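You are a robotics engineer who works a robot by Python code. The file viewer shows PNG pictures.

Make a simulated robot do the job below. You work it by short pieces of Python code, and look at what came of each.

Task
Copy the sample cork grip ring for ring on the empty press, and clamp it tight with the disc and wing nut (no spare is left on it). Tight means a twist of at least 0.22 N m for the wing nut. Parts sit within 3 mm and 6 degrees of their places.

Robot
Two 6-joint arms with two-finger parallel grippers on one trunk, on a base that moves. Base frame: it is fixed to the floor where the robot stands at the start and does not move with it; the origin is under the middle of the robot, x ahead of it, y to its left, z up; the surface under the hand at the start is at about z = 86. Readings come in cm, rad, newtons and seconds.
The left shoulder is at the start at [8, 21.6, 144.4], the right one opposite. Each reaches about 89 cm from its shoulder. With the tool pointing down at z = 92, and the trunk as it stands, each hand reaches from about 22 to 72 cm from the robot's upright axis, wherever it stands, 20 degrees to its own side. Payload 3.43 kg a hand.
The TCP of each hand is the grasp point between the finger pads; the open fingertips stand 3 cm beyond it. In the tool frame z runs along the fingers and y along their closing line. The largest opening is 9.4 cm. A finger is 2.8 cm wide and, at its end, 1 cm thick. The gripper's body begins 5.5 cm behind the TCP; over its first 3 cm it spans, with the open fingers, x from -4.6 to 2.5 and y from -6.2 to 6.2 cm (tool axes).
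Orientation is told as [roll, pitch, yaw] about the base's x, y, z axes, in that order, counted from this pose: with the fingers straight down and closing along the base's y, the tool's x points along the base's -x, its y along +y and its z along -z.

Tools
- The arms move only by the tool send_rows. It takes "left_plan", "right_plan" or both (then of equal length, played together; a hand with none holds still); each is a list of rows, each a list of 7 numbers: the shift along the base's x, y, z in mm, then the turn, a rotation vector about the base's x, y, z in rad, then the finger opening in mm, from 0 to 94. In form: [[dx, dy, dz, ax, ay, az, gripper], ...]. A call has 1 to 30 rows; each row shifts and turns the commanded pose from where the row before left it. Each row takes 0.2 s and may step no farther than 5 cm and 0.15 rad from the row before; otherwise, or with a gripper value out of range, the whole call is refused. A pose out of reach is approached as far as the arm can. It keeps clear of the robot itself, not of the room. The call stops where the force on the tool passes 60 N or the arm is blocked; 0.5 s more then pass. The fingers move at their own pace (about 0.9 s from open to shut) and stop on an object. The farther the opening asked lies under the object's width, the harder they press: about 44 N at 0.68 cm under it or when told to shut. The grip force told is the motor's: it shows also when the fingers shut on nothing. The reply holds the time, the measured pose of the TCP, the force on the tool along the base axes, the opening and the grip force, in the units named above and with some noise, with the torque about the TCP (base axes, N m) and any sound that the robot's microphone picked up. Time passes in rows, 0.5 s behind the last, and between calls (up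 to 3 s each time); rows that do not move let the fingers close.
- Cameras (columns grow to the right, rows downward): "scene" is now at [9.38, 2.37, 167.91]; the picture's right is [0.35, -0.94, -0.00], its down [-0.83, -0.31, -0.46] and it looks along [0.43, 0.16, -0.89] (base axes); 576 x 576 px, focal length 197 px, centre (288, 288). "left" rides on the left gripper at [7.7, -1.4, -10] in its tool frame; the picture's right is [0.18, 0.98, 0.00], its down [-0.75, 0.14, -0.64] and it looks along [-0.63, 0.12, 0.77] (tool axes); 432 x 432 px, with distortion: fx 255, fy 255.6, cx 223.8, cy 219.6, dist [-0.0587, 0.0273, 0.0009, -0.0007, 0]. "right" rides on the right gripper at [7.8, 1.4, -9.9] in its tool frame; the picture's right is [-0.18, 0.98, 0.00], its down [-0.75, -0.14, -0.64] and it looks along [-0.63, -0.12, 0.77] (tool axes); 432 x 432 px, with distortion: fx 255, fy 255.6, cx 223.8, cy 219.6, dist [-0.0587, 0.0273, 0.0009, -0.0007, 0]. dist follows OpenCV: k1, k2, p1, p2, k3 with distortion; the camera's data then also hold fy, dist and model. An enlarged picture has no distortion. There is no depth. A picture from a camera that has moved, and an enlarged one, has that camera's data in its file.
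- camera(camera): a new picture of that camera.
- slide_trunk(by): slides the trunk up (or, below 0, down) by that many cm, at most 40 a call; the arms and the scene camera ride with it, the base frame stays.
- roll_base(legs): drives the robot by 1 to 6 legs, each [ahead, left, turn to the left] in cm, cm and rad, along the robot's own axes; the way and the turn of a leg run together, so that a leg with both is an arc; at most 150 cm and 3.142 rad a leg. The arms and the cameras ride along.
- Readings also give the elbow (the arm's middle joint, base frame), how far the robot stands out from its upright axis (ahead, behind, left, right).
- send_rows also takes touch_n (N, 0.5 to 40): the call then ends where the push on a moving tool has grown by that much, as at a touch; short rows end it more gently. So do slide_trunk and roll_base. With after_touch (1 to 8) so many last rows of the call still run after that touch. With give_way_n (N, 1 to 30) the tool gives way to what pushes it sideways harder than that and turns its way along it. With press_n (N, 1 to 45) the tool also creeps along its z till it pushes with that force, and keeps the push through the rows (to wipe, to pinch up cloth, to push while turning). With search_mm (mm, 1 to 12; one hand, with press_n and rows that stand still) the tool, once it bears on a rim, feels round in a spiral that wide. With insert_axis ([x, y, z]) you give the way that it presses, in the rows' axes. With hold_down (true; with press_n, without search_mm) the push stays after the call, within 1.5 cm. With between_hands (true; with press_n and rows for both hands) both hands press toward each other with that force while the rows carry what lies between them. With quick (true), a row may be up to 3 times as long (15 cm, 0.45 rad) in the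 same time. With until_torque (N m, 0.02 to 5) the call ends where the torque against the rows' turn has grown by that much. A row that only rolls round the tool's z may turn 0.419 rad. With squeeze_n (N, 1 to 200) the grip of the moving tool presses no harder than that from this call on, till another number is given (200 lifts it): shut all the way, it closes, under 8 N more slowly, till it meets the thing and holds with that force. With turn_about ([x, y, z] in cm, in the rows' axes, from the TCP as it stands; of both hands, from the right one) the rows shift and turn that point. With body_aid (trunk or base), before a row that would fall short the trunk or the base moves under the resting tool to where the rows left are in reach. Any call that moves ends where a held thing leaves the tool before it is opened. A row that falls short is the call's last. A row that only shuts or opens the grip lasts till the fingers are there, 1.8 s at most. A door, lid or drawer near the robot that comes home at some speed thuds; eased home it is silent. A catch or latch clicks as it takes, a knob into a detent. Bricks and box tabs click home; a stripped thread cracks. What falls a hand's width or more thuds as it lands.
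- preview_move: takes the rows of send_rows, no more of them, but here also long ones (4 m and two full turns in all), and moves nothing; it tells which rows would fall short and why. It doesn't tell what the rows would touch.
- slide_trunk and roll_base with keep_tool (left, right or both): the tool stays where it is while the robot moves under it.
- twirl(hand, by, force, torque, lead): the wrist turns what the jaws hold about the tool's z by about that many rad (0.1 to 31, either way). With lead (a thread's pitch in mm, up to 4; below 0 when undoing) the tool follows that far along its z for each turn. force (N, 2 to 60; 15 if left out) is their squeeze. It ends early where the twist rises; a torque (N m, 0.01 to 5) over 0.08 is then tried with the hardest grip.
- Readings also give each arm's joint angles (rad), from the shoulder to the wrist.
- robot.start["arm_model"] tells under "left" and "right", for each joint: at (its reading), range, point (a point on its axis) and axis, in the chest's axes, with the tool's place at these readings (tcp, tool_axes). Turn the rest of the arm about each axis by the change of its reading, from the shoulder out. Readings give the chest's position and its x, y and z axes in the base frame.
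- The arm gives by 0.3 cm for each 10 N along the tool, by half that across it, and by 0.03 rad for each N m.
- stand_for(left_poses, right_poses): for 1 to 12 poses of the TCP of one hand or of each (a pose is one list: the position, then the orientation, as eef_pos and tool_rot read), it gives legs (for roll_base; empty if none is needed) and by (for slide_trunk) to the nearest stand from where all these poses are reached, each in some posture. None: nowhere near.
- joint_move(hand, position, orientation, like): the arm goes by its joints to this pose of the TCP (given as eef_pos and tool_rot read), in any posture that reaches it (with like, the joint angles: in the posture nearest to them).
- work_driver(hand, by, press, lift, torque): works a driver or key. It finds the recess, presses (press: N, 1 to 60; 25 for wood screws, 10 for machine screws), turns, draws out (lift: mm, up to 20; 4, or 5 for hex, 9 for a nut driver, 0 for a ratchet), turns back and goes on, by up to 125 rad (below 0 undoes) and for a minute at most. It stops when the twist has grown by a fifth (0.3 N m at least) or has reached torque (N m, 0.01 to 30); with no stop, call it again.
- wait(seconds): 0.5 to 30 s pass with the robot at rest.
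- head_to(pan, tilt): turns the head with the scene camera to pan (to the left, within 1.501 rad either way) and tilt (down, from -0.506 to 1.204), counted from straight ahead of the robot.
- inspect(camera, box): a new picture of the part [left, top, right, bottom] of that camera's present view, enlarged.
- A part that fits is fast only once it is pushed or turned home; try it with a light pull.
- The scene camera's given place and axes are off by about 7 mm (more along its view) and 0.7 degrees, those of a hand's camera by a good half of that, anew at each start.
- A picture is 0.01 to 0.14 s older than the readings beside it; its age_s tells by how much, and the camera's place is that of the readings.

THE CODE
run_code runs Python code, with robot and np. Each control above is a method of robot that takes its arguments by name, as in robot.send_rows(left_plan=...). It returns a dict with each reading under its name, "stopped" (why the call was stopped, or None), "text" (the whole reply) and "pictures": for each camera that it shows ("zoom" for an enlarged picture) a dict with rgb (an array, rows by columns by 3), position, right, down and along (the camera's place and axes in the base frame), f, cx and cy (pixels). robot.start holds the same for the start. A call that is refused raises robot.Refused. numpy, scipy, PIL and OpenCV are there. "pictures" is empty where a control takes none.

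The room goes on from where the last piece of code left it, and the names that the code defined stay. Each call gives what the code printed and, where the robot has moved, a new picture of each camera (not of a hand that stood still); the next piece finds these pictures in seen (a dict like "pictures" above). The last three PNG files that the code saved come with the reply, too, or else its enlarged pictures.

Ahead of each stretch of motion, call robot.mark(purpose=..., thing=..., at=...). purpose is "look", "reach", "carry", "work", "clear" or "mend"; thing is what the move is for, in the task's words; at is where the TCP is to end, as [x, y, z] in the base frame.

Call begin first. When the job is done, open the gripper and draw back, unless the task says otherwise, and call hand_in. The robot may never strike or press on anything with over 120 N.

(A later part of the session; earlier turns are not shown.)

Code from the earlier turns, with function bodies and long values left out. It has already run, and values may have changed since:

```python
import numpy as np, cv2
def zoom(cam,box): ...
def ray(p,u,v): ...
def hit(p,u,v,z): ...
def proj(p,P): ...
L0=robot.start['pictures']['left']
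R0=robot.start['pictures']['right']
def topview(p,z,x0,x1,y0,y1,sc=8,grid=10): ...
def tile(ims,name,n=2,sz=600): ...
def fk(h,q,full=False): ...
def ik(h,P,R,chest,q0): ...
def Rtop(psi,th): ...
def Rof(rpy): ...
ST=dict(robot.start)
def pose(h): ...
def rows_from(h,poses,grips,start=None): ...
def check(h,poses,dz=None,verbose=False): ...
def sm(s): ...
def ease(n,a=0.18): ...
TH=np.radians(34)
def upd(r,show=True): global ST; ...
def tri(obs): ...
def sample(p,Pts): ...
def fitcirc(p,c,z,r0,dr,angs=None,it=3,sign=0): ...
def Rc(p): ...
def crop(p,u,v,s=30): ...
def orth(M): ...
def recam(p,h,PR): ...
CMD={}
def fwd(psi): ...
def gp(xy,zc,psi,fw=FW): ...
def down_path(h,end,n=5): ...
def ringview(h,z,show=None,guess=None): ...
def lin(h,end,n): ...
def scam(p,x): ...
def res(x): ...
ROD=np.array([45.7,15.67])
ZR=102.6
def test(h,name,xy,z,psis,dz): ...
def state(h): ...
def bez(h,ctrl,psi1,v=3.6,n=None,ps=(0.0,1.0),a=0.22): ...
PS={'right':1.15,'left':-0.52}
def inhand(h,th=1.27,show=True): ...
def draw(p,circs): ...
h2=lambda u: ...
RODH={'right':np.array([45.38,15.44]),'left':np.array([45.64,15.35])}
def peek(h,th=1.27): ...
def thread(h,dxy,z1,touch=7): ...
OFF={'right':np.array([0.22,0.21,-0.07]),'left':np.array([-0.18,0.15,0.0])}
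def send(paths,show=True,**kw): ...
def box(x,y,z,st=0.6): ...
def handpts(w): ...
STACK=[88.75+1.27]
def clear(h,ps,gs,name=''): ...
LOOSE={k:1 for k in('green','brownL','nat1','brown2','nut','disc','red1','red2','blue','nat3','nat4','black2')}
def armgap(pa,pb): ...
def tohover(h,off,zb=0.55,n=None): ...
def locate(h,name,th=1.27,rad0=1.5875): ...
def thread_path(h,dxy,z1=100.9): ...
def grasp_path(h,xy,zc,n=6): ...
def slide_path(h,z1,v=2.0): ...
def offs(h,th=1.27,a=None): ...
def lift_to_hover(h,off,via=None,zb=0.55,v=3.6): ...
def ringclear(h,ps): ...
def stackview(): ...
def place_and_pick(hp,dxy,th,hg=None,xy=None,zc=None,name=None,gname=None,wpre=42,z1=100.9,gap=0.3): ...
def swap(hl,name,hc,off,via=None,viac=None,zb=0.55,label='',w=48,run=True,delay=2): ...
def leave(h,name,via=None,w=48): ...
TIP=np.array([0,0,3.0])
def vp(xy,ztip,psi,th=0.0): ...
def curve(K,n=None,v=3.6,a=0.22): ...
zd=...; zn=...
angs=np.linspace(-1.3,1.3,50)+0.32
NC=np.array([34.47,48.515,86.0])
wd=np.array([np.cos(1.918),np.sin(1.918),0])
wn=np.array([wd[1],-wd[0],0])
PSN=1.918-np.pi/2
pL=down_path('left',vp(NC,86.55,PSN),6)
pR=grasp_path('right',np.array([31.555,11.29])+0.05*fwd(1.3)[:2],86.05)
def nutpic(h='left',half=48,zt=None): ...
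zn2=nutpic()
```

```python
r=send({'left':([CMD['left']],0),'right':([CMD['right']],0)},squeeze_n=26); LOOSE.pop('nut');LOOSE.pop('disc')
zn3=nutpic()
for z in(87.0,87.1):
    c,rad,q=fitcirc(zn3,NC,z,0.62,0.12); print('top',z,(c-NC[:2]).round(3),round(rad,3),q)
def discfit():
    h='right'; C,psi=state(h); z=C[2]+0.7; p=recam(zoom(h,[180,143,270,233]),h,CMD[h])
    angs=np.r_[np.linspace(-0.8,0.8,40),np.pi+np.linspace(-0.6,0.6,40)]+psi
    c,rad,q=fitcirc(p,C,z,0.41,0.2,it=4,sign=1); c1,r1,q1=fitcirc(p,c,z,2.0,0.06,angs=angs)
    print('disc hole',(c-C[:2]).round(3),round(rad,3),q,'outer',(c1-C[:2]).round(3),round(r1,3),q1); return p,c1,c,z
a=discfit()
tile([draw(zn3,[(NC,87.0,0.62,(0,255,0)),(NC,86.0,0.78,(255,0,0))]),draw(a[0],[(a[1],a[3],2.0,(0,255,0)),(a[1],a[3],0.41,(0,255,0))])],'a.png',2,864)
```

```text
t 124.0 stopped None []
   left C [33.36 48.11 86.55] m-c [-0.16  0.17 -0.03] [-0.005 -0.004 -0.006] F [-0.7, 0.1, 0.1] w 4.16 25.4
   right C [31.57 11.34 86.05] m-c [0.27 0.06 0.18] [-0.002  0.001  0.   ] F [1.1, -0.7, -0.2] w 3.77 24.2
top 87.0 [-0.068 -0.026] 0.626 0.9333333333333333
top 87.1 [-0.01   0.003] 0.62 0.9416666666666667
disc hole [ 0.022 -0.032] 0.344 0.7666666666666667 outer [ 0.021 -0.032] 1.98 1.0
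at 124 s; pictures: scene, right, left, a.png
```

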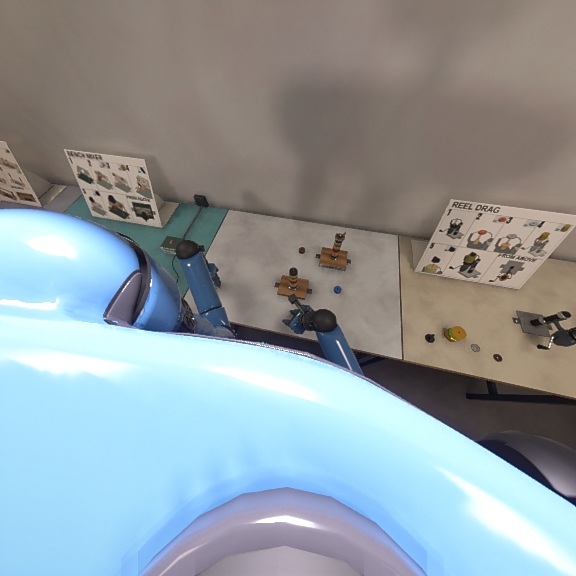

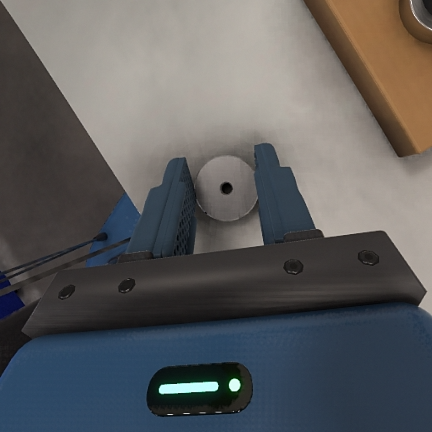

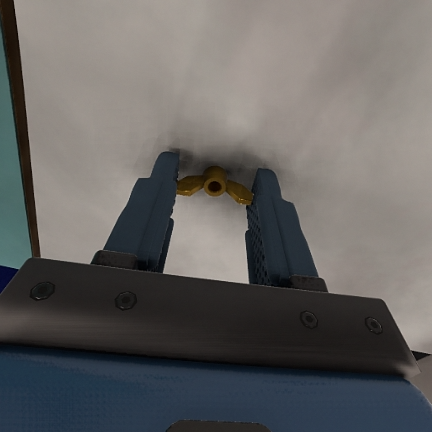

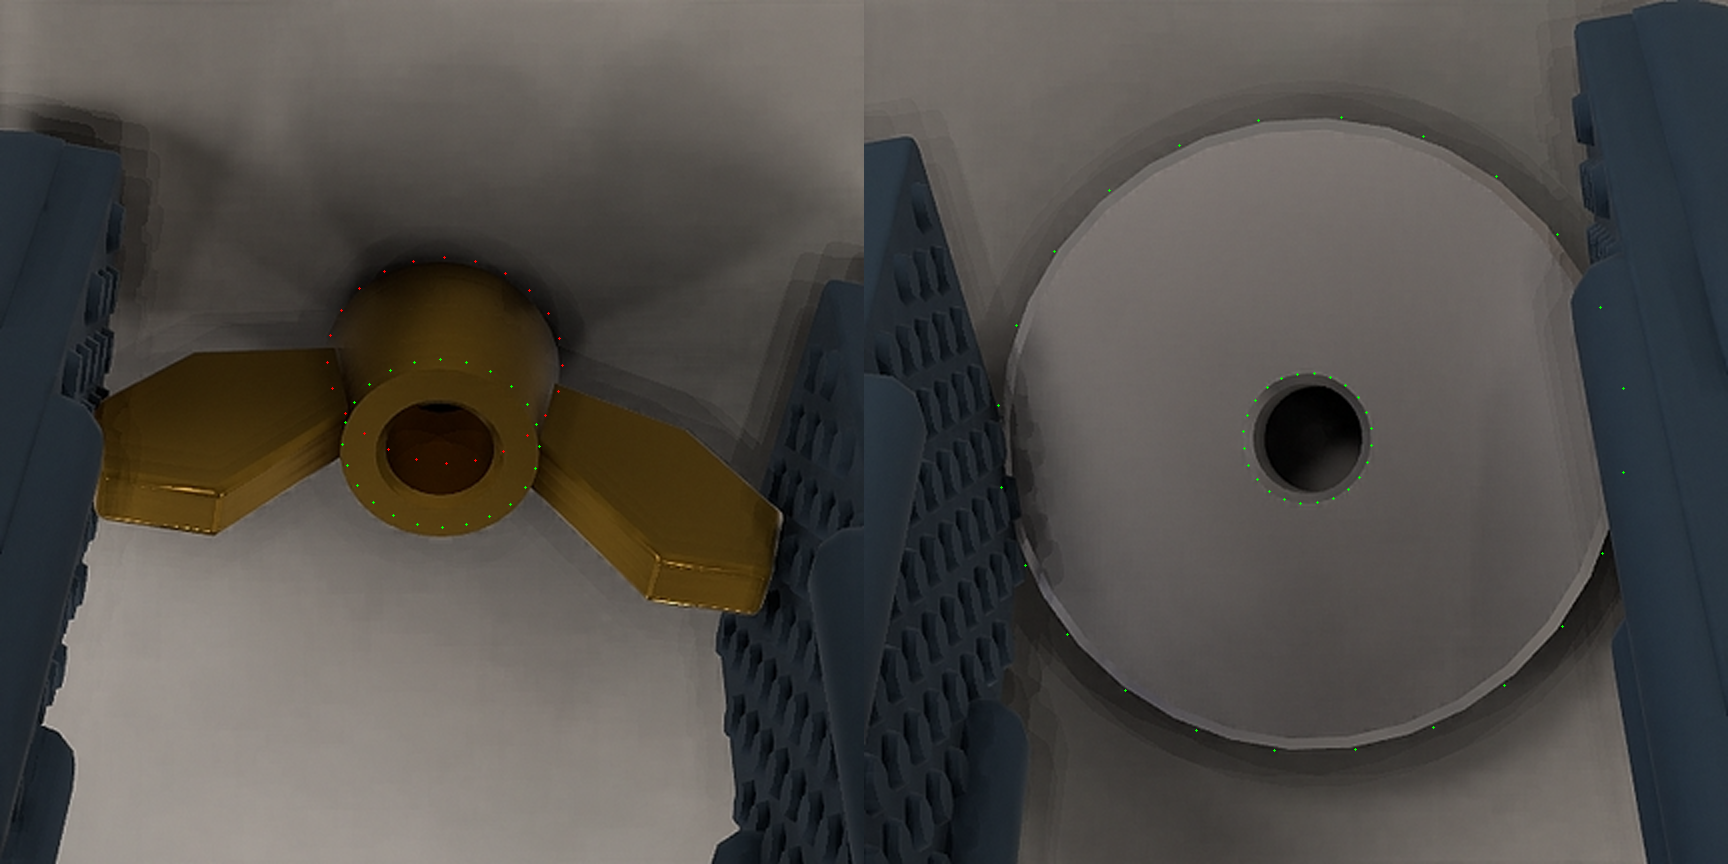

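```python
off=offs('right',a=a); C,psi=state('right'); t=RODH['right']-off
pR=bez('right',[[*C[:2],96],[38,9,106],[*t,105.5],[*t,ZR+0.55]],PS['right'],ps=(0.1,0.85),v=3.2,a=0.25)
check('right',pR); clear('right',pR,40); ringclear('right',pR)
tx=robot.preview_move(right_plan=rows_from('right',pR,[0]*len(pR),CMD['right']))['text']; print(tx)
if 'every row' in tx:
    robot.mark(purpose='carry',thing='disc',at=list(pR[-1][0]))
    r=send({'right':(pR,0)})
    a=discfit(); c=a[1]; p=recam(zoom('right',[189,152,261,224]),'right',CMD['right'])
    n=600; g=(np.arange(n)-(n-1)/2)*(1.2/n); X,Y=np.meshgrid(c[0]-g,c[1]-g,indexing='ij')
    im=np.clip(sample(p,np.stack([X,Y,np.full_like(X,ZR)],-1))*1.2,0,255).astype('u1').copy(); cv2.drawMarker(im,(300,300),(0,255,0),cv2.MARKER_CROSS,14)
    tile([draw(a[0],[(a[1],a[3],1.98,(0,255,0)),(a[1],a[3],0.41,(0,255,0)),(a[1],a[3]-0.8,0.345,(255,0,0))]),im,stackview()],'a.png',3,600)
```

```text
right margin (np.float64(0.19), 'j6', 8) err 0.00 min elbow z 102 end q [-0.67  0.32  0.    1.97  0.26 -1.74  2.78]
  clear right {'rod': (1.7, 11), 'stack': (3.0, 11)}
  ring-rod [8.6 6.7 4.5 2.3 1.6 1.  0.5]
every row is in reach
t 126.8 stopped None []
   right C [ 45.34  15.38 103.15] m-c [0.19 0.43 0.08] [-0.002  0.002  0.001] F [0.2, 1.2, -1.8] w 3.77 23.9
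disc hole [ 0.014 -0.025] 0.404 0.75 outer [ 0.025 -0.039] 1.977 0.8125
at 127 s; pictures: scene, right, a.png
```

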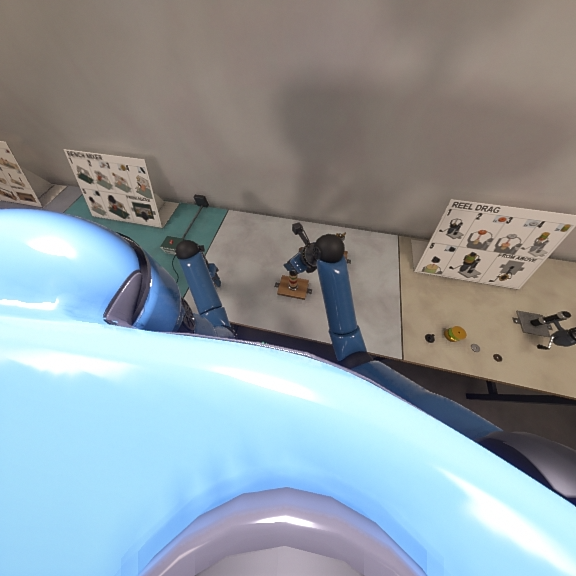

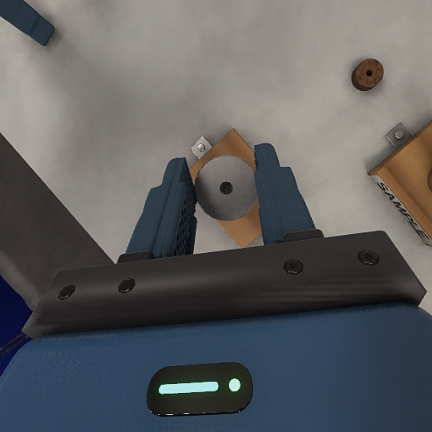

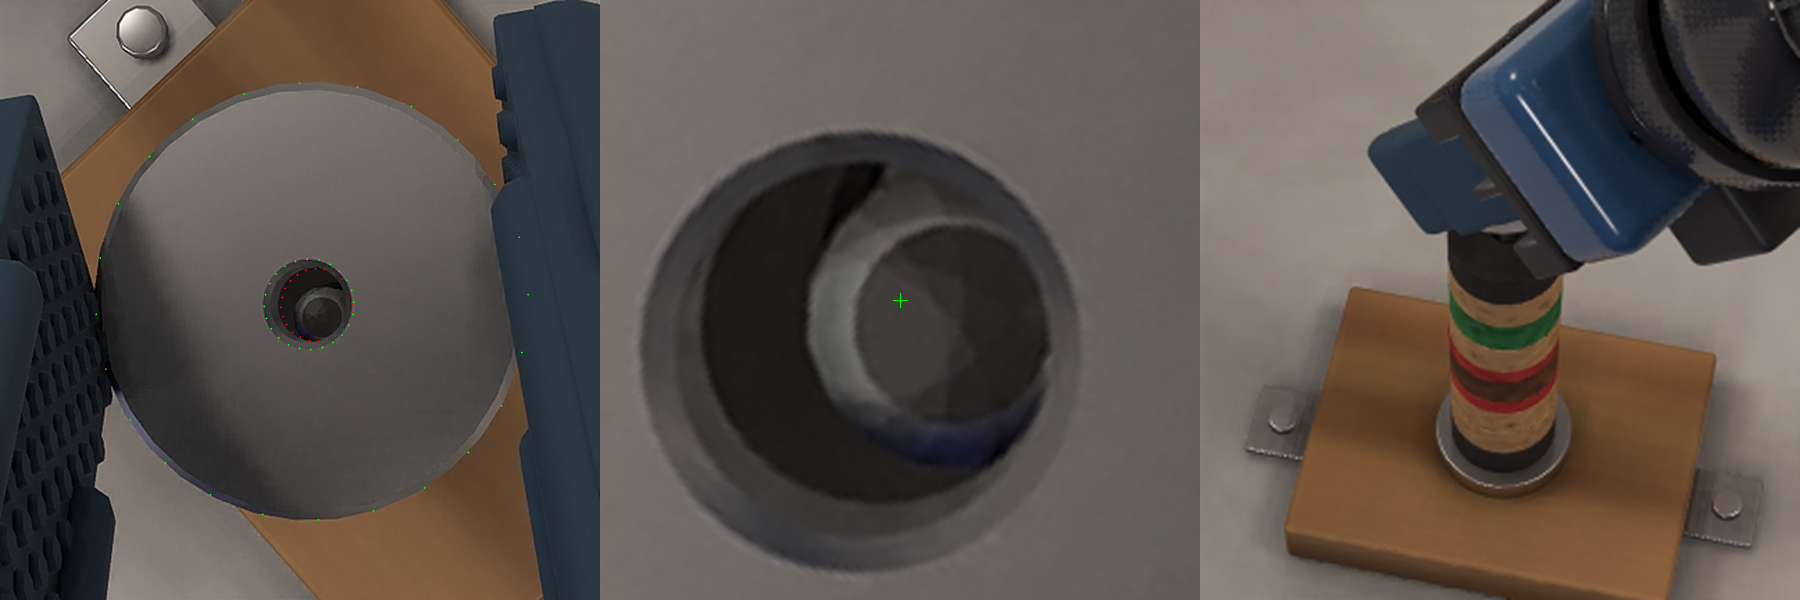

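```python
pR=thread_path('right',np.array([-0.04,-0.10]),100.15)
robot.mark(purpose='carry',thing='disc',at=list(pR[-1][0]))
r=send({'right':(pR,0)},touch_n=5)
a=discfit(); tile([a[0]['rgb'],stackview()],'a.png',2,600)
```

```text
t 128.4 stopped None []
   right C [ 45.3   15.28 100.15] m-c [0.15 0.27 0.06] [-0.002 -0.001 -0.001] F [-0.1, 0.1, 2.6] w 3.77 24.0
disc hole [ 0.008 -0.024] 0.406 0.65 outer [ 0.022 -0.036] 1.979 0.8625
at 128 s; pictures: scene, right, a.png
```

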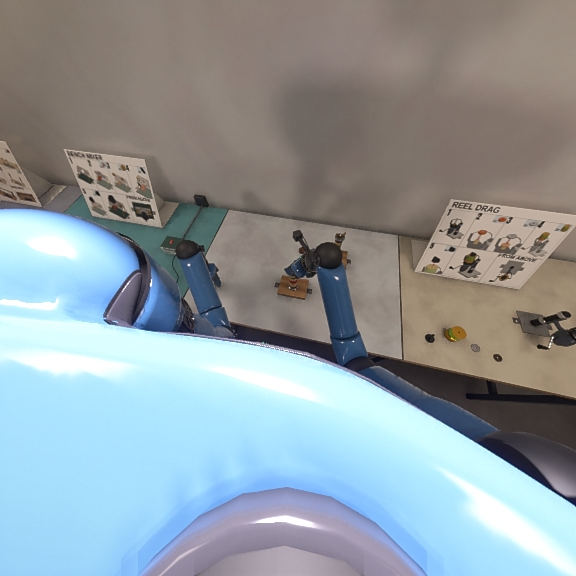

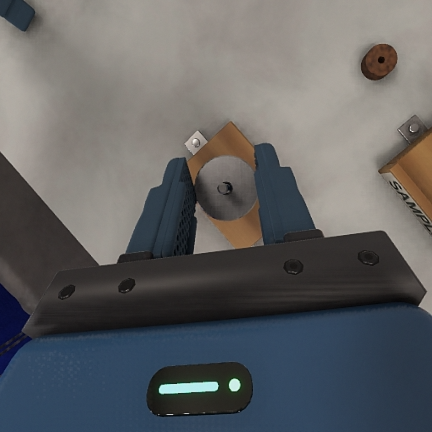

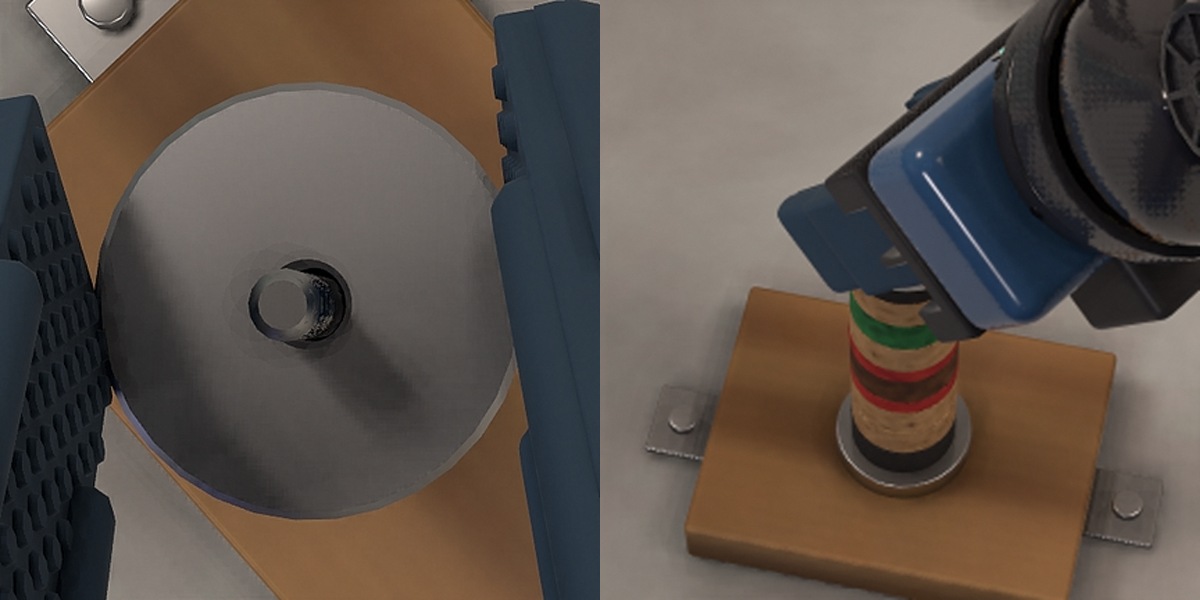

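```python
STACK[0]=101.0
P,R=CMD['right']; T0=P+R@TIP; psi0=state('right')[1]; T1=np.array([48,-3,98.5])
ss,pts=curve([T0,T0-8*fwd(psi0),T1],n=9)
pR=[CMD['right']]*2+[vp(p,p[2],psi0,TH+(np.radians(68)-TH)*np.clip((s-0.2)/0.8,0,1)) for s,p in zip(ss,pts)]
gR=[56]*len(pR)
check('right',pR); clear('right',pR,gR)
print(robot.preview_move(right_plan=rows_from('right',pR,gR,CMD['right']))['text'])
for back,up in((10,11.5),(12,11.5),(14,10),(14,11.5)):
    ch=np.array(ST['chest position'])+[-back,0,up]
    for zt in(104.3,101.5):
        q,e,m,j=ik('left',*vp(ROD,zt,-0.6),ch,[0,0.5,0,1.3,0,-1.8,2.6]); print(back,up,zt,q.round(2),round(m,2))
    pp=recam(R0,'right',(pR[-1][0]+[-back,0,up],pR[-1][1])); print(proj(pp,[*ROD,102.6]),pp['position'])
print(ST['trunk travel left (down, up)'])
print(robot.stand_for(left_poses=[[45.7,15.6,107.6,0,0,2.5],[45.7,15.6,104.5,0,0,0],[45.7,15.6,106,0,0,-2.5]])['text'])
```

```text
right margin (np.float64(0.24), 'j7', 0) err 0.00 min elbow z 102 end q [ 0.05 -0.11  0.    1.96  1.09 -1.35  1.98]
  clear right {'rod': (2.4, 0), 'stack': (1.2, 1)}
every row is in reach
10 11.5 104.3 [-0.13  0.4   0.    1.59  0.   -2.    2.67] 0.01
10 11.5 101.5 [-0.13  0.38  0.    1.53  0.   -1.92  2.67] 0.09
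[218.4812318   82.47677569] [ 35.35251997 -12.44461077 121.99432621]
12 11.5 104.3 [-0.12  0.46  0.    1.51  0.   -1.96  2.66] 0.04
12 11.5 101.5 [-0.12  0.44  0.    1.45  0.   -1.88  2.66] 0.12
[232.39512726  75.77232329] [ 33.35251997 -12.44461077 121.99432621]
14 10 104.3 [-0.12  0.52  0.    1.44  0.   -1.97  2.66] 0.04
14 10 101.5 [-0.12  0.5   0.    1.39  0.   -1.89  2.66] 0.12
[244.96099283  57.42163121] [ 31.35251997 -12.44461077 120.49432621]
14 11.5 104.3 [-0.12  0.51  0.    1.41  0.   -1.93  2.66] 0.08
14 11.5 101.5 [-0.12  0.5   0.    1.35  0.   -1.85  2.66] 0.16
[246.1101929   69.19951206] [ 31.35251997 -12.44461077 121.99432621]
[-71.7, 12.3]
legs: None
by: None
at 128 s; pictures: scene
```

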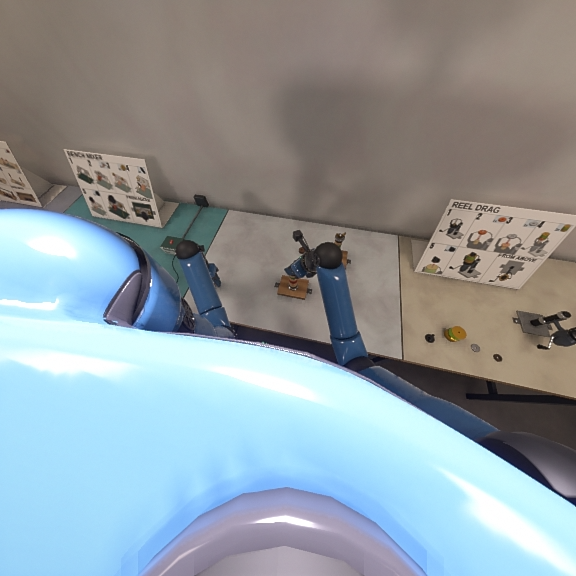

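```python
robot.mark(purpose='clear',thing='disc',at=list(pR[-1][0]))
r=send({'right':(pR,gR)})
robot.mark(purpose='carry',thing='wing nut',at=list(CMD['left'][0]+[-16,0,12]))
b0=np.array(r['robot x, y, heading'])
r=upd(robot.slide_trunk(by=12.0))
r=upd(robot.roll_base(legs=[[-16,0,0]])); print(r['text'])
```

```text
t 131.5 stopped None []
   right C [47.87 -3.29 97.22] m-c [0.12 0.24 0.03] [ 0.002 -0.004  0.   ] F [0.4, 1.1, 0.5] w 5.6 0.1
t 133.5 stopped None chest [-0.02, 0.09, 150.57]
  left [34.3, 48.59, 101.47] [0.007, 0.002, -2.797] F [-0.1, -0.1, -0.2] w 4.16 25.4
  right [47.14, -5.36, 111.7] [0.007, 1.186, -1.987] F [-0.1, -0.2, -0.4] w 5.6 0.0
t 135.6 stopped None chest [-16.25, 0.05, 150.51]
  left [18.21, 48.49, 101.63] [0.003, 0.003, -2.8] F [-0.4, -0.2, 0.0] w 4.16 26.0
  right [30.78, -5.35, 111.85] [0.004, 1.188, -1.993] F [0.5, 0.3, -0.2] w 5.6 0.0
time: 135.6
left_eef_pos: [18.21, 48.49, 101.63]
left_tool_rot: [0.003, 0.003, -2.8]
left_force: [-0.4, -0.2, 0.0]
left_torque: [0.0, -0.01, -0.01]
left_grip_width: 4.16
left_gripper_force: 26.0
left_joint angles: [0.801, 0.08, 0.0, 1.838, 0.003, -1.918, 2.686]
left_elbow: [-3.67, 26.54, 114.58]
right_eef_pos: [30.78, -5.35, 111.85]
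right_tool_rot: [0.004, 1.188, -1.993]
right_force: [0.5, 0.3, -0.2]
right_torque: [-0.01, 0.01, -0.03]
right_grip_width: 5.6
right_gripper_force: 0.0
right_joint angles: [0.033, -0.108, 0.0, 1.962, 1.08, -1.337, 1.99]
right_elbow: [-8.2, -21.39, 114.21]
trunk travel left (down, up): [-83.7, 0.3]
robot x, y, heading: [-16.08, -0.16, -0.001]
stands out: [51.8, 34.4, 55.0, 30.5]
chest position: [-16.25, 0.05, 150.51]
chest axes: [[1.0, -0.0015, 0.0013], [0.0015, 1.0, -0.0001], [-0.0013, 0.0001, 1.0]]
head pan, tilt: [0.356, 1.089]
at 136 s; pictures: scene, right, left
```

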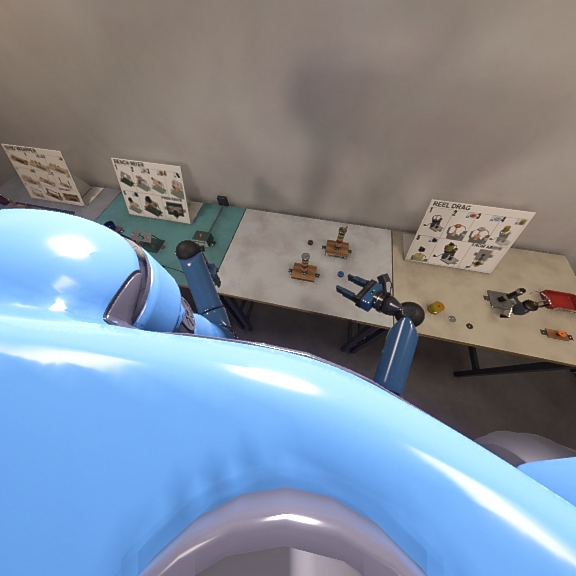

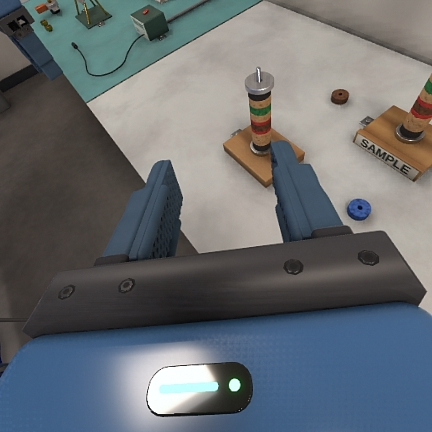

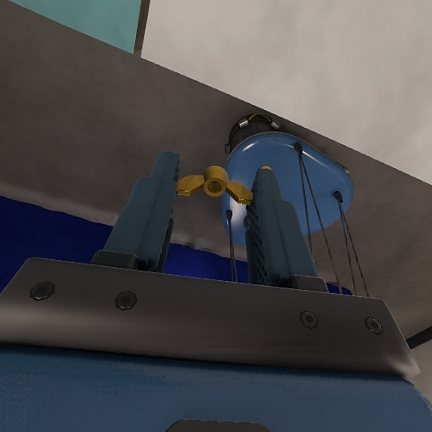

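```python
for h in CMD: CMD[h]=(CMD[h][0]+[-16.12,-0.03,12.05],CMD[h][1])
P,R=CMD['left']; T0=P+R@TIP; T1=np.r_[RODH['left'],104.65]
ss,pts=curve([T0,[32,42,101],[43,24,105.6],T1],v=3.4)
PS1=-0.36
pL=[vp(p,p[2],PSN+(PS1-PSN)*s) for s,p in zip(ss,pts)]
check('left',pL); armgap(pL,[CMD['right']]); print(np.round(pts[-6:],1))
tx=robot.preview_move(left_plan=rows_from('left',pL,[0]*len(pL),CMD['left']))['text']; print(tx)
print(hit(recam(seen['right'],'right',CMD['right']),258,69,102.6))
if 'every row' in tx:
    robot.mark(purpose='carry',thing='wing nut',at=list(pL[-1][0]))
    r=send({'left':(pL,0)}); print(r['left_joint angles'])
    def rightpic(half=36,z=102.6):
        u,v=proj(recam(R0,'right',CMD['right']),[*RODH['right'],z]); return recam(zoom('right',[int(u)-half,int(v)-half,int(u)+half,int(v)+half]),'right',CMD['right'])
    def leftpic(z,half=48):
        u,v=proj(recam(L0,'left',CMD['left']),[*RODH['left'],z]); return recam(zoom('left',[int(u)-half,int(v)-half,int(u)+half,int(v)+half]),'left',CMD['left'])
    zq=leftpic(102.8); zr_=rightpic(); tile([zq['rgb'],zr_['rgb']],'a.png',2,864)
```

```text
left margin (np.float64(0.03), 'j6', 8) err 0.00 min elbow z 115 end q [-0.11  0.58  0.    1.3   0.   -1.88  2.9 ]
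  hand gap 16.5 at 16
[[ 41.3  24.9 104.2]
 [ 42.9  22.  104.6]
 [ 44.2  19.2 104.8]
 [ 45.   17.1 104.8]
 [ 45.5  15.9 104.7]
 [ 45.6  15.5 104.6]]
every row is in reach
[ 45.16564181  15.41599709 102.6       ]
t 140.0 stopped None []
   left C [ 44.52  15.88 104.65] m-c [-0.13  0.3   0.01] [-0.005  0.003  0.   ] F [-0.6, 0.5, -0.1] w 4.16 26.4
[-0.106, 0.564, 0.0, 1.323, 0.005, -1.885, 2.892]
at 140 s; pictures: scene, left, a.png
```

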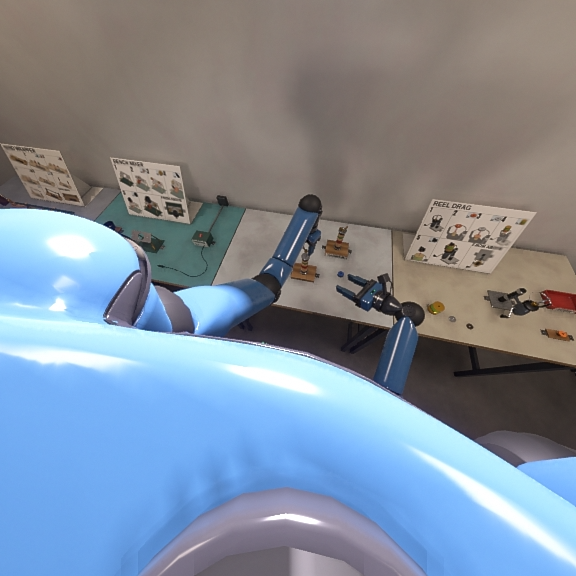

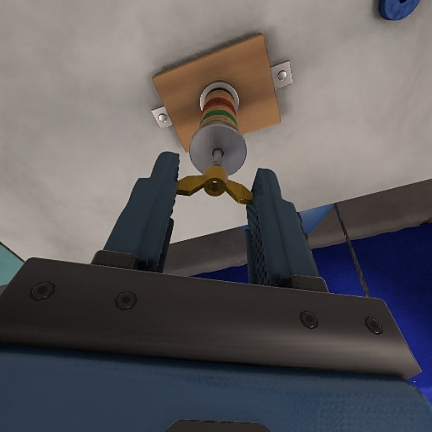

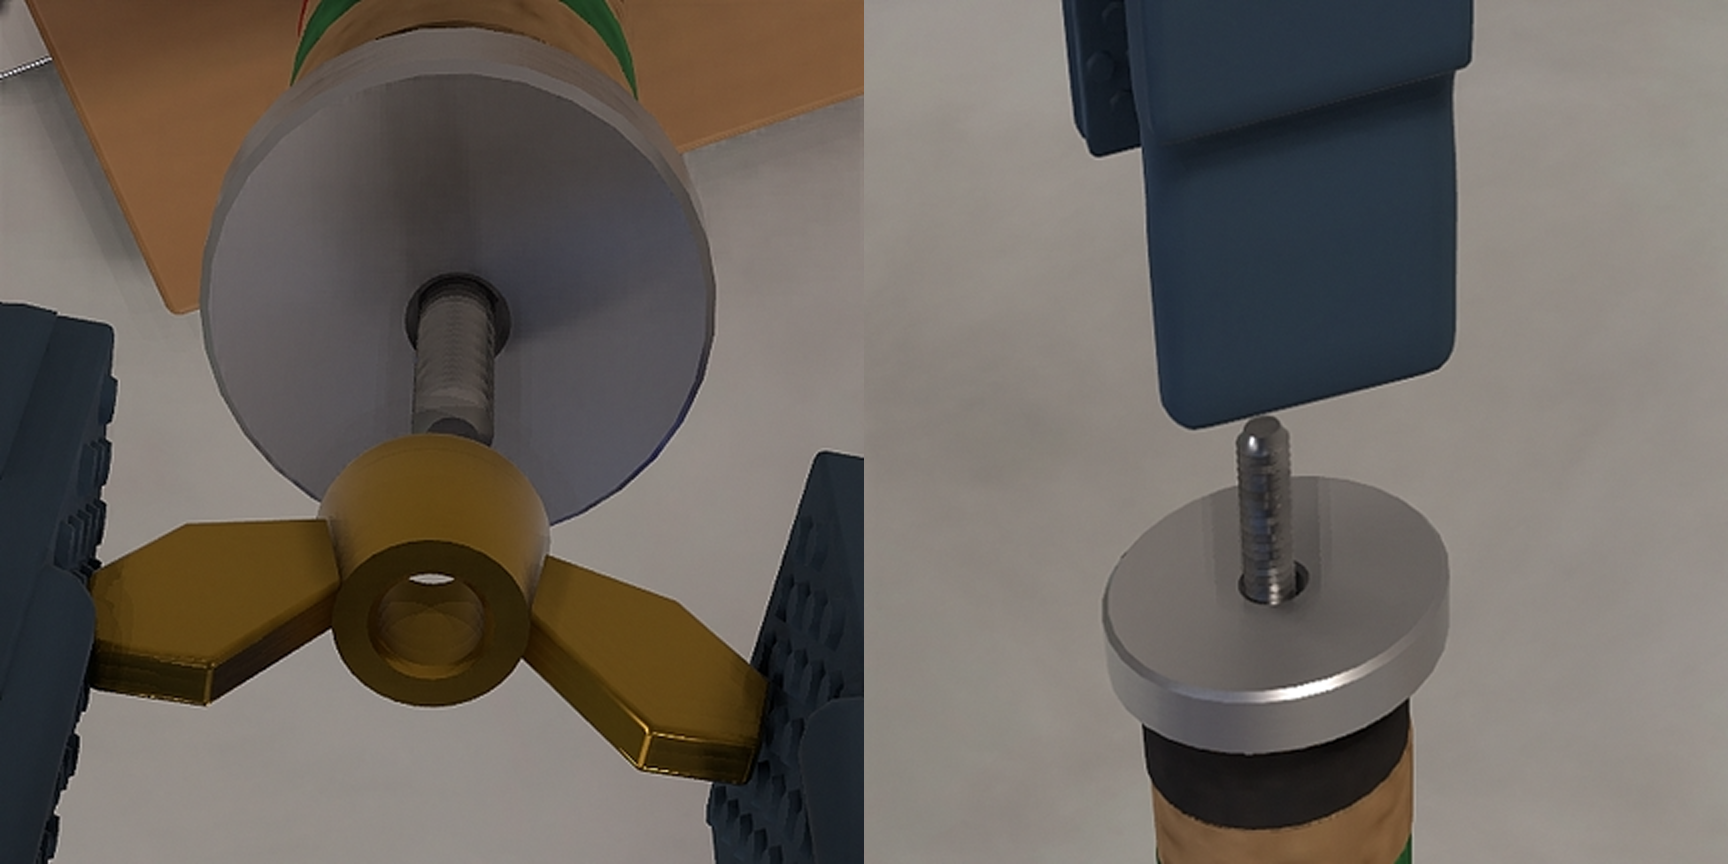

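```python
T1=CMD['left'][0]+CMD['left'][1]@TIP
# disc top-face radius from the earlier straight-down view
print('face r',fitcirc(zd,[31.55,11.29],86.68,1.93,0.03)[1:],fitcirc(zd,[31.55,11.29],86.62,2.0,0.03)[1:],fitcirc(zd,[31.55,11.29],86.68,0.41,0.03)[1:])
angs=PS1+np.linspace(-2.2,2.2,110)
for z in(100.7,100.8,100.9,101.0):
    g=hit(zq,h2(458),h2(322),z); c,rad,q=fitcirc(zq,g,z,1.93,0.04,angs=angs); c2,r2,q2=fitcirc(zq,g,z,0.41,0.04,angs=PS1+np.linspace(-1.9,1.9,60),sign=1)
    print(z,(c-T1[:2]).round(3),round(rad,3),round(q,2),(c2-T1[:2]).round(3),round(r2,3))
for z in(102.4,102.5,102.6,102.7):
    print('tip',z,(hit(zq,h2(454),h2(418),z)[:2]-0.2*fwd(PS1)[:2]-T1[:2]).round(3))
for dz in(0.45,0.5,0.55):
    z=T1[2]+dz; c,rad,q=fitcirc(zq,T1,z,0.62,0.1); cb,rb,qb=fitcirc(zq,T1,z-1,0.78,0.1,angs=PS1+np.linspace(-1.2,1.2,50)); print('hub',dz,(c-T1[:2]).round(3),round(rad,3),(cb-T1[:2]).round(3),round(rb,3))
# right camera: fingertip middle against the rod
Pl,Rl=CMD['left']
pts=[Pl+Rl@np.array([sx*1.38,(2.08+1.0),3]) for sx in(-1,1)]+[Pl+Rl@np.array([sx*1.38,-(2.08+1.0),3]) for sx in(-1,1)]
print([(proj(zr_,p)*2).round(0) for p in pts],(proj(zr_,[*T1[:2],102.6])*2).round(0))
```

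```text
face r (np.float64(1.9195681196351495), 0.9833333333333333) (np.float64(1.9978629719886365), 1.0) (np.float64(0.4100336711682305), 0.9666666666666667)
100.7 [-0.111 -0.059] 1.945 0.86 [-0.104 -0.06 ] 0.414
100.8 [-0.07  -0.071] 1.937 0.86 [-0.059 -0.07 ] 0.412
100.9 [-0.05  -0.078] 1.948 0.85 [-0.012 -0.082] 0.408
101.0 [-0.004 -0.089] 1.937 0.83 [ 0.033 -0.092] 0.406
tip 102.4 [-0.232 -0.008]
tip 102.5 [-0.181 -0.02 ]
tip 102.6 [-0.13  -0.031]
tip 102.7 [-0.079 -0.043]
hub 0.45 [-0.064  0.023] 0.625 [-0.014  0.021] 0.765
hub 0.5 [-0.033  0.016] 0.623 [0.015 0.014] 0.762
hub 0.55 [-0.002  0.008] 0.62 [0.044 0.007] 0.759
[array([365., 437.]), array([639., 370.]), array([265., 114.]), array([513.,  52.])] [449. 429.]
at 140 s; pictures: none, as the robot has not moved
```

```python
AX=T1[:2]+[-0.04,-0.055]
pL=[vp(AX,z,PS1) for z in (104.3,103.8,103.4,103.2,103.05,102.9,102.75,102.6,102.45)]
robot.mark(purpose='carry',thing='wing nut',at=list(pL[-3][0]))
OFF['left']=np.array([-0.15,0.25,0.03])
r=send({'left':(pL,0)},touch_n=3); print(r['left_torque'],r['left_eef_pos'],CMD['left'][0])
def nutlook():
    P,R=CMD['left']; T=P+R@TIP; psi=state('left')[1]
    u,v=proj(recam(L0,'left',CMD['left']),T-[0,0,0.8]); zq=recam(zoom('left',[int(u)-48,int(v)-48,int(u)+48,int(v)+48]),'left',CMD['left'])
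    return zq,T,psi
zq,T,psi=nutlook()
c,rad,q=fitcirc(zq,T,T[2]+0.55,0.62,0.15); cb,rb,qb=fitcirc(zq,T,T[2]-0.45,0.76,0.1,angs=psi+np.linspace(-1.2,1.2,50)); print('hub',(c-T[:2]).round(3),round(rad,3),(cb-T[:2]).round(3),round(rb,3))
for z in(100.8,100.9,101.0):
    c,rad,q=fitcirc(zq,T,z,1.93,0.05,angs=psi+np.linspace(-1.3,1.3,80)); print('disc',z,(c-T[:2]).round(3),round(rad,3),q)
tile([zq['rgb'],rightpic()['rgb']],'a.png',2,864)
```

```text
t 142.2 stopped None []
   left C [ 44.48  15.82 102.45] m-c [-0.29  0.16 -0.09] [-0.005  0.003  0.   ] F [0.7, 0.0, -0.1] w 4.16 25.6
[0.0, -0.02, 0.02] [45.29, 15.57, 105.36] [ 45.58   15.409 105.45 ]
hub [-0.004  0.008] 0.621 [0.054 0.005] 0.754
disc 100.8 [-0.017 -0.046] 1.947 0.7375
disc 100.9 [-0.058  0.028] 1.947 1.0
disc 101.0 [-0.005  0.015] 1.933 1.0
at 142 s; pictures: scene, left, a.png
```

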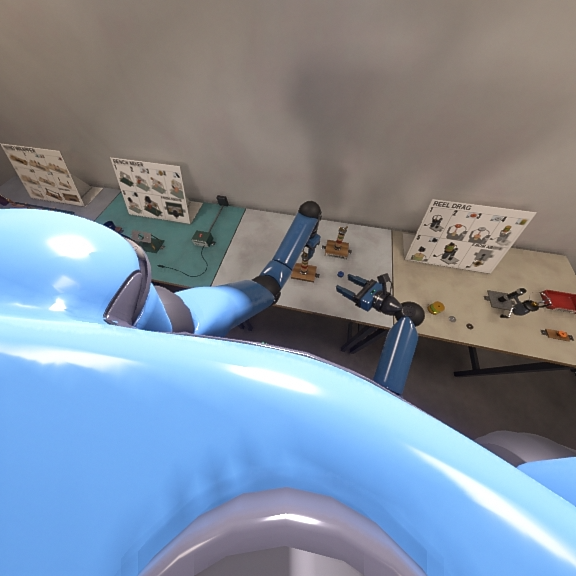

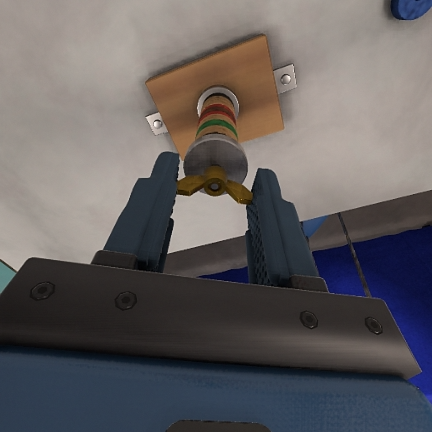

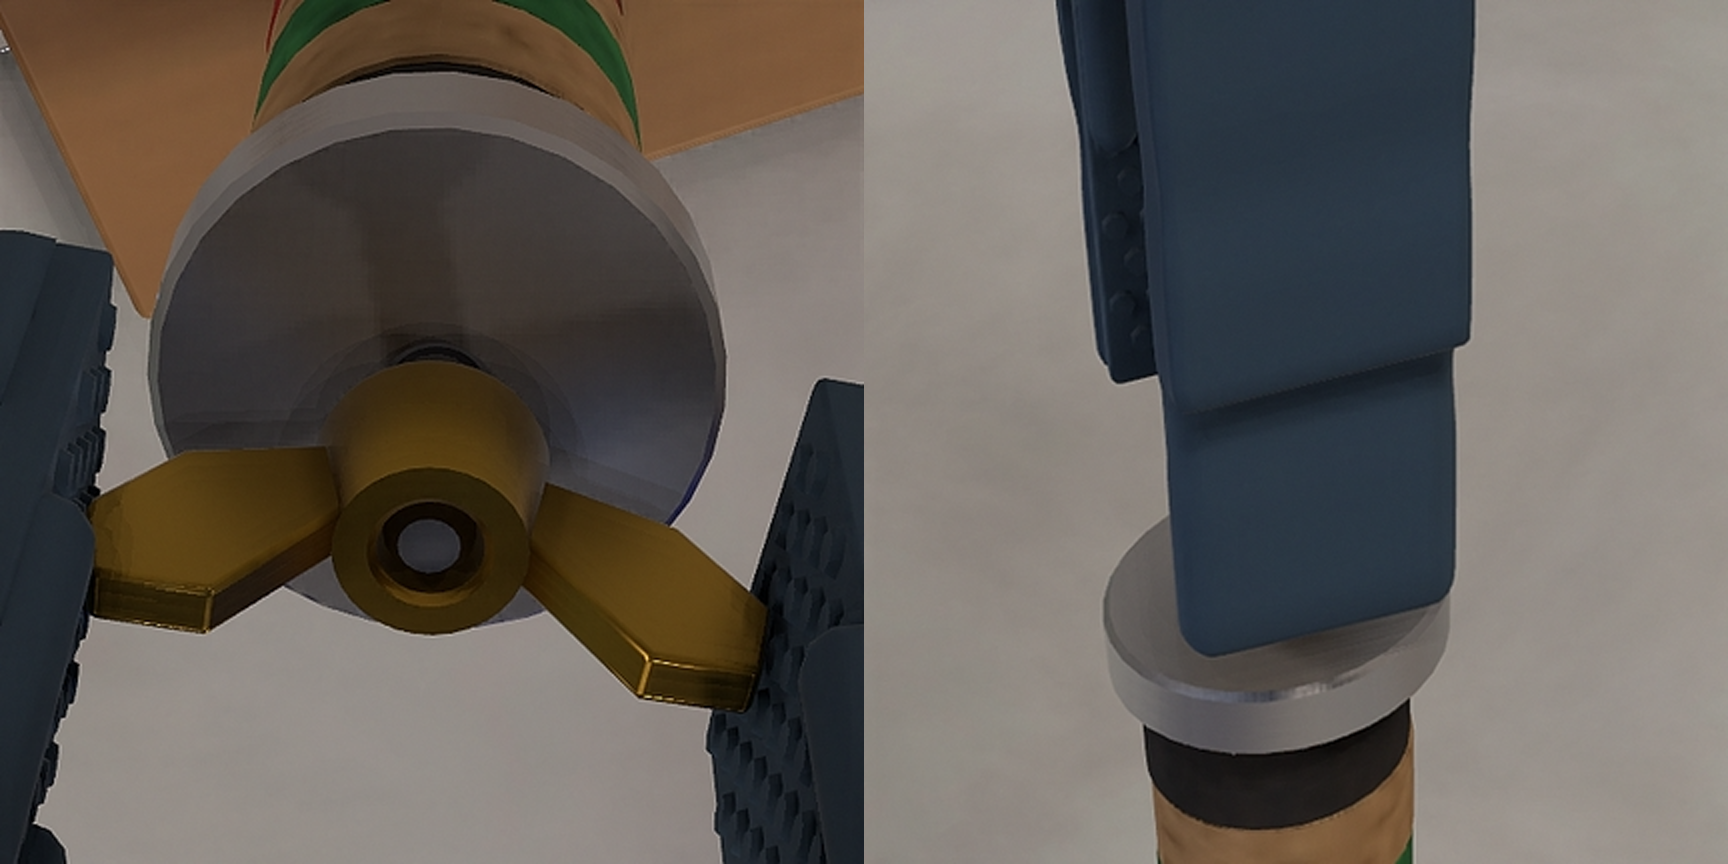

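```python
pL=[vp(AX,z,PS1) for z in np.arange(102.33,101.3,-0.12)]
robot.mark(purpose='carry',thing='wing nut',at=list(pL[-1][0]))
r=send({'left':(pL,0)},touch_n=3); print(r['left_torque'],r['left_eef_pos'],CMD['left'][0])
def nutmeasure():
    zq,T,psi=nutlook()
    c,rad,q=fitcirc(zq,T,T[2]+0.55,0.62,0.15); print('hub',(c-T[:2]).round(3),round(rad,3),round(q,2),'T',T.round(2),'psi %.2f'%psi)
    for z in(100.9,101.0,101.1):
        c,rad,q=fitcirc(zq,T,z,1.92,0.05,angs=psi+np.linspace(-1.1,1.1,80)); print('disc',z,(c-T[:2]).round(3),round(rad,3),q)
    return zq
zq=nutmeasure(); tile([zq['rgb'],rightpic()['rgb']],'a.png',2,864)
```

```text
t 143.8 stopped stopped in row 5 (left hand): the force on the tool changed by as much as was asked; the commanded pose now lies on the row's line, as far along as the tool got []
   left C [ 44.48  15.82 101.97] m-c [-0.13  0.04  0.03] [-0.007  0.003  0.001] F [-0.5, 0.4, 0.6] w 4.16 25.6
[-0.06, 0.01, 0.02] [45.45, 15.45, 105.0] [ 45.58   15.409 104.97 ]
hub [0.003 0.003] 0.619 0.98 T [ 45.58  15.41 101.97] psi -0.36
disc 100.9 [ 0.016 -0.006] 1.932 1.0
disc 101.0 [ 0.073 -0.019] 1.916 1.0
disc 101.1 [-0.082  0.019] 2.047 0.625
at 144 s; pictures: scene, left, a.png
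```

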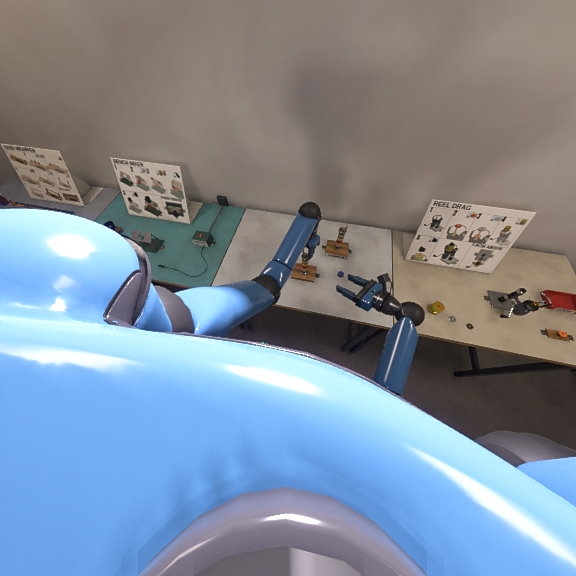

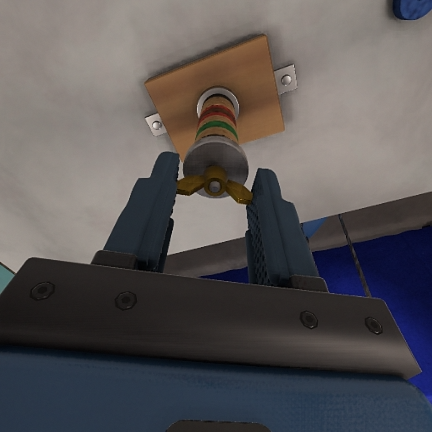

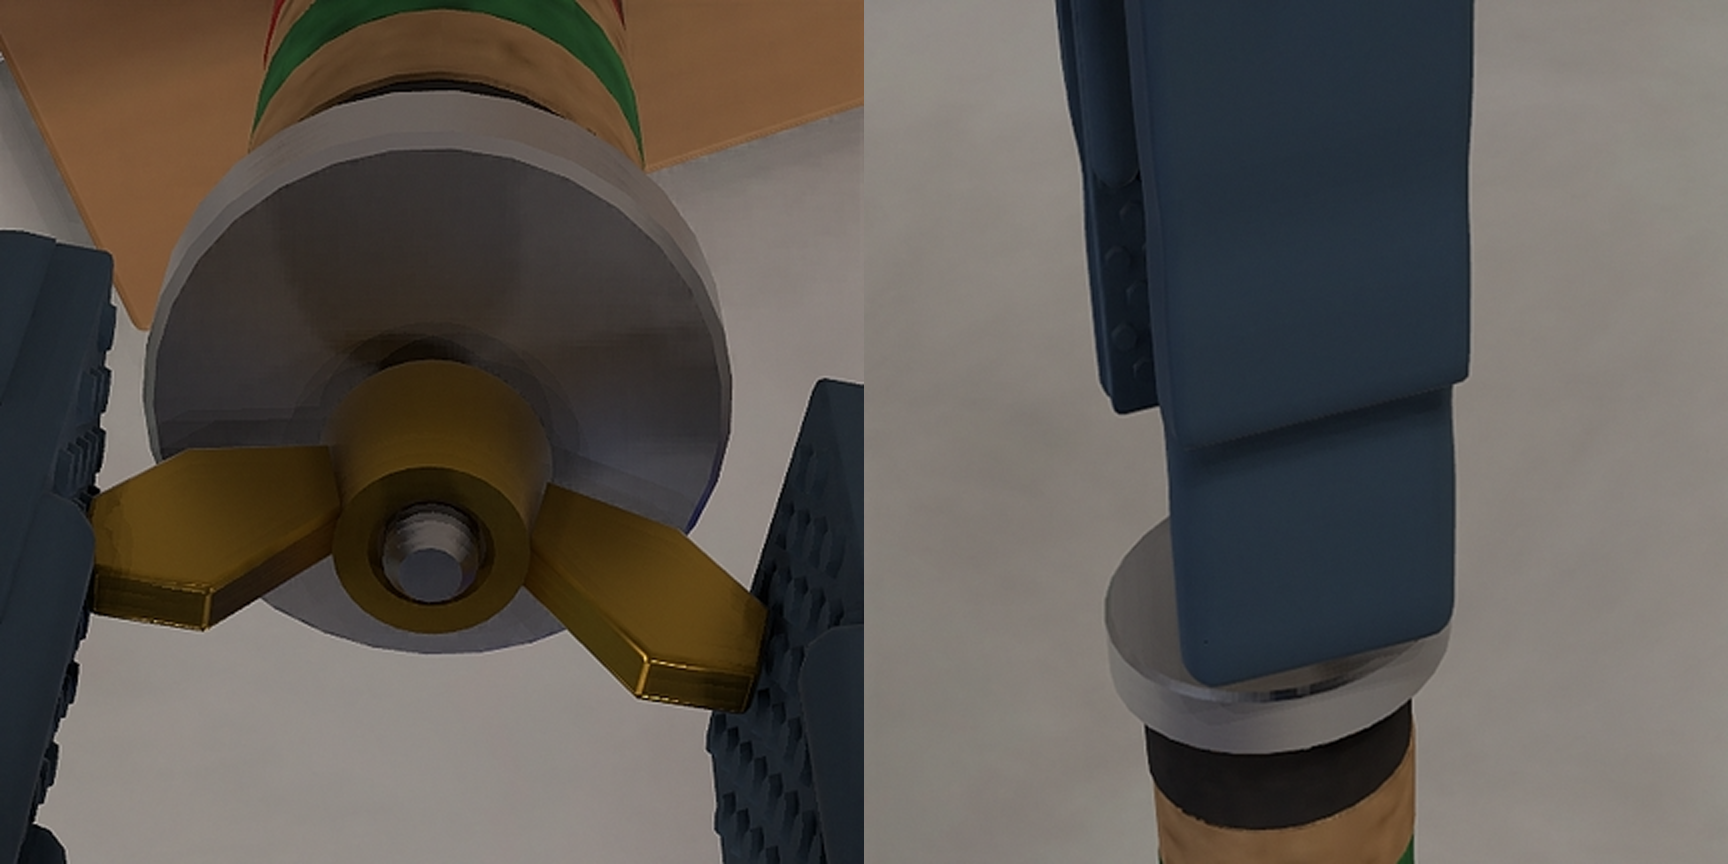

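```python
def roll(total,g,step=0.38,dz=0):
    n=int(np.ceil(abs(total)/step)); return [[0,0,dz/n,0,0,float(total/n),g] for _ in range(n)]
def rep(r):
    upd(r,False); print('t',r['time'],r['stopped'],'pos',r['left_eef_pos'],'j7',r['left_joint angles'][6],'F',r['left_force'],'T',r['left_torque'],'w',r['left_grip_width'],r['left_gripper_force'],[l for l in r['text'].split('\n') if any(w in l.lower() for w in('sound','hear','short','crept','press'))]); return r
rows=roll(-5.7,0,0.32)
tx=robot.preview_move(left_plan=rows)['text']; print(tx)
if 'every row' in tx:
    robot.mark(purpose='work',thing='wing nut',at=[45.45,15.5,104.9])
    r=rep(robot.send_rows(left_plan=rows,press_n=4,until_torque=0.15)); print(r['text'])
    psi=np.arctan2(*pose('left')[1][1::-1,0]); CMD['left']=vp(AX,r['left_eef_pos'][2]-3.03,psi)
    zq=nutmeasure(); tile([zq['rgb'],rightpic()['rgb']],'a.png',2,864)
```

```text
every row is in reach
t 147.8 None pos [45.47, 15.5, 104.85] j7 -2.812 F [-1.9, 0.1, 4.2] T [-0.02, 0.03, 0.05] w 4.16 25.9 []
time: 147.8
left_eef_pos: [45.47, 15.5, 104.85]
left_tool_rot: [0.004, 0.001, -2.923]
left_force: [-1.9, 0.1, 4.2]
left_torque: [-0.02, 0.03, 0.05]
left_grip_width: 4.16
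left_gripper_force: 25.9
left_joint angles: [-0.11, 0.546, 0.0, 1.26, 0.002, -1.805, -2.812]
left_elbow: [13.9, 19.23, 121.25]
right_eef_pos: [30.89, -5.41, 111.74]
right_tool_rot: [-0.001, 1.186, -1.997]
right_force: [0.1, -1.0, 1.0]
right_torque: [0.01, -0.01, 0.0]
right_grip_width: 5.6
right_gripper_force: 0.1
right_joint angles: [0.033, -0.108, 0.0, 1.962, 1.08, -1.337, 1.99]
right_elbow: [-8.2, -21.39, 114.21]
left joints allow a turn about the tool's z of: [0.175, -5.76]
trunk travel left (down, up): [-83.7, 0.3]
robot x, y, heading: [-16.04, -0.16, -0.001]
stands out: [71.4, 34.4, 30.6, 30.5]
chest position: [-16.09, -0.02, 150.64]
chest axes: [[1.0, -0.0016, 0.0002], [0.0016, 1.0, 0.0001], [-0.0002, -0.0001, 1.0]]
head pan, tilt: [0.356, 1.089]
hub [-0.004 -0.001] 0.62 1.0 T [ 45.58  15.41 101.82] psi 0.22
disc 100.9 [ 0.041 -0.016] 1.923 1.0
disc 101.0 [0.095 0.004] 1.909 1.0
disc 101.1 [0.09  0.014] 1.93 0.825
at 148 s; pictures: scene, left, a.png
```

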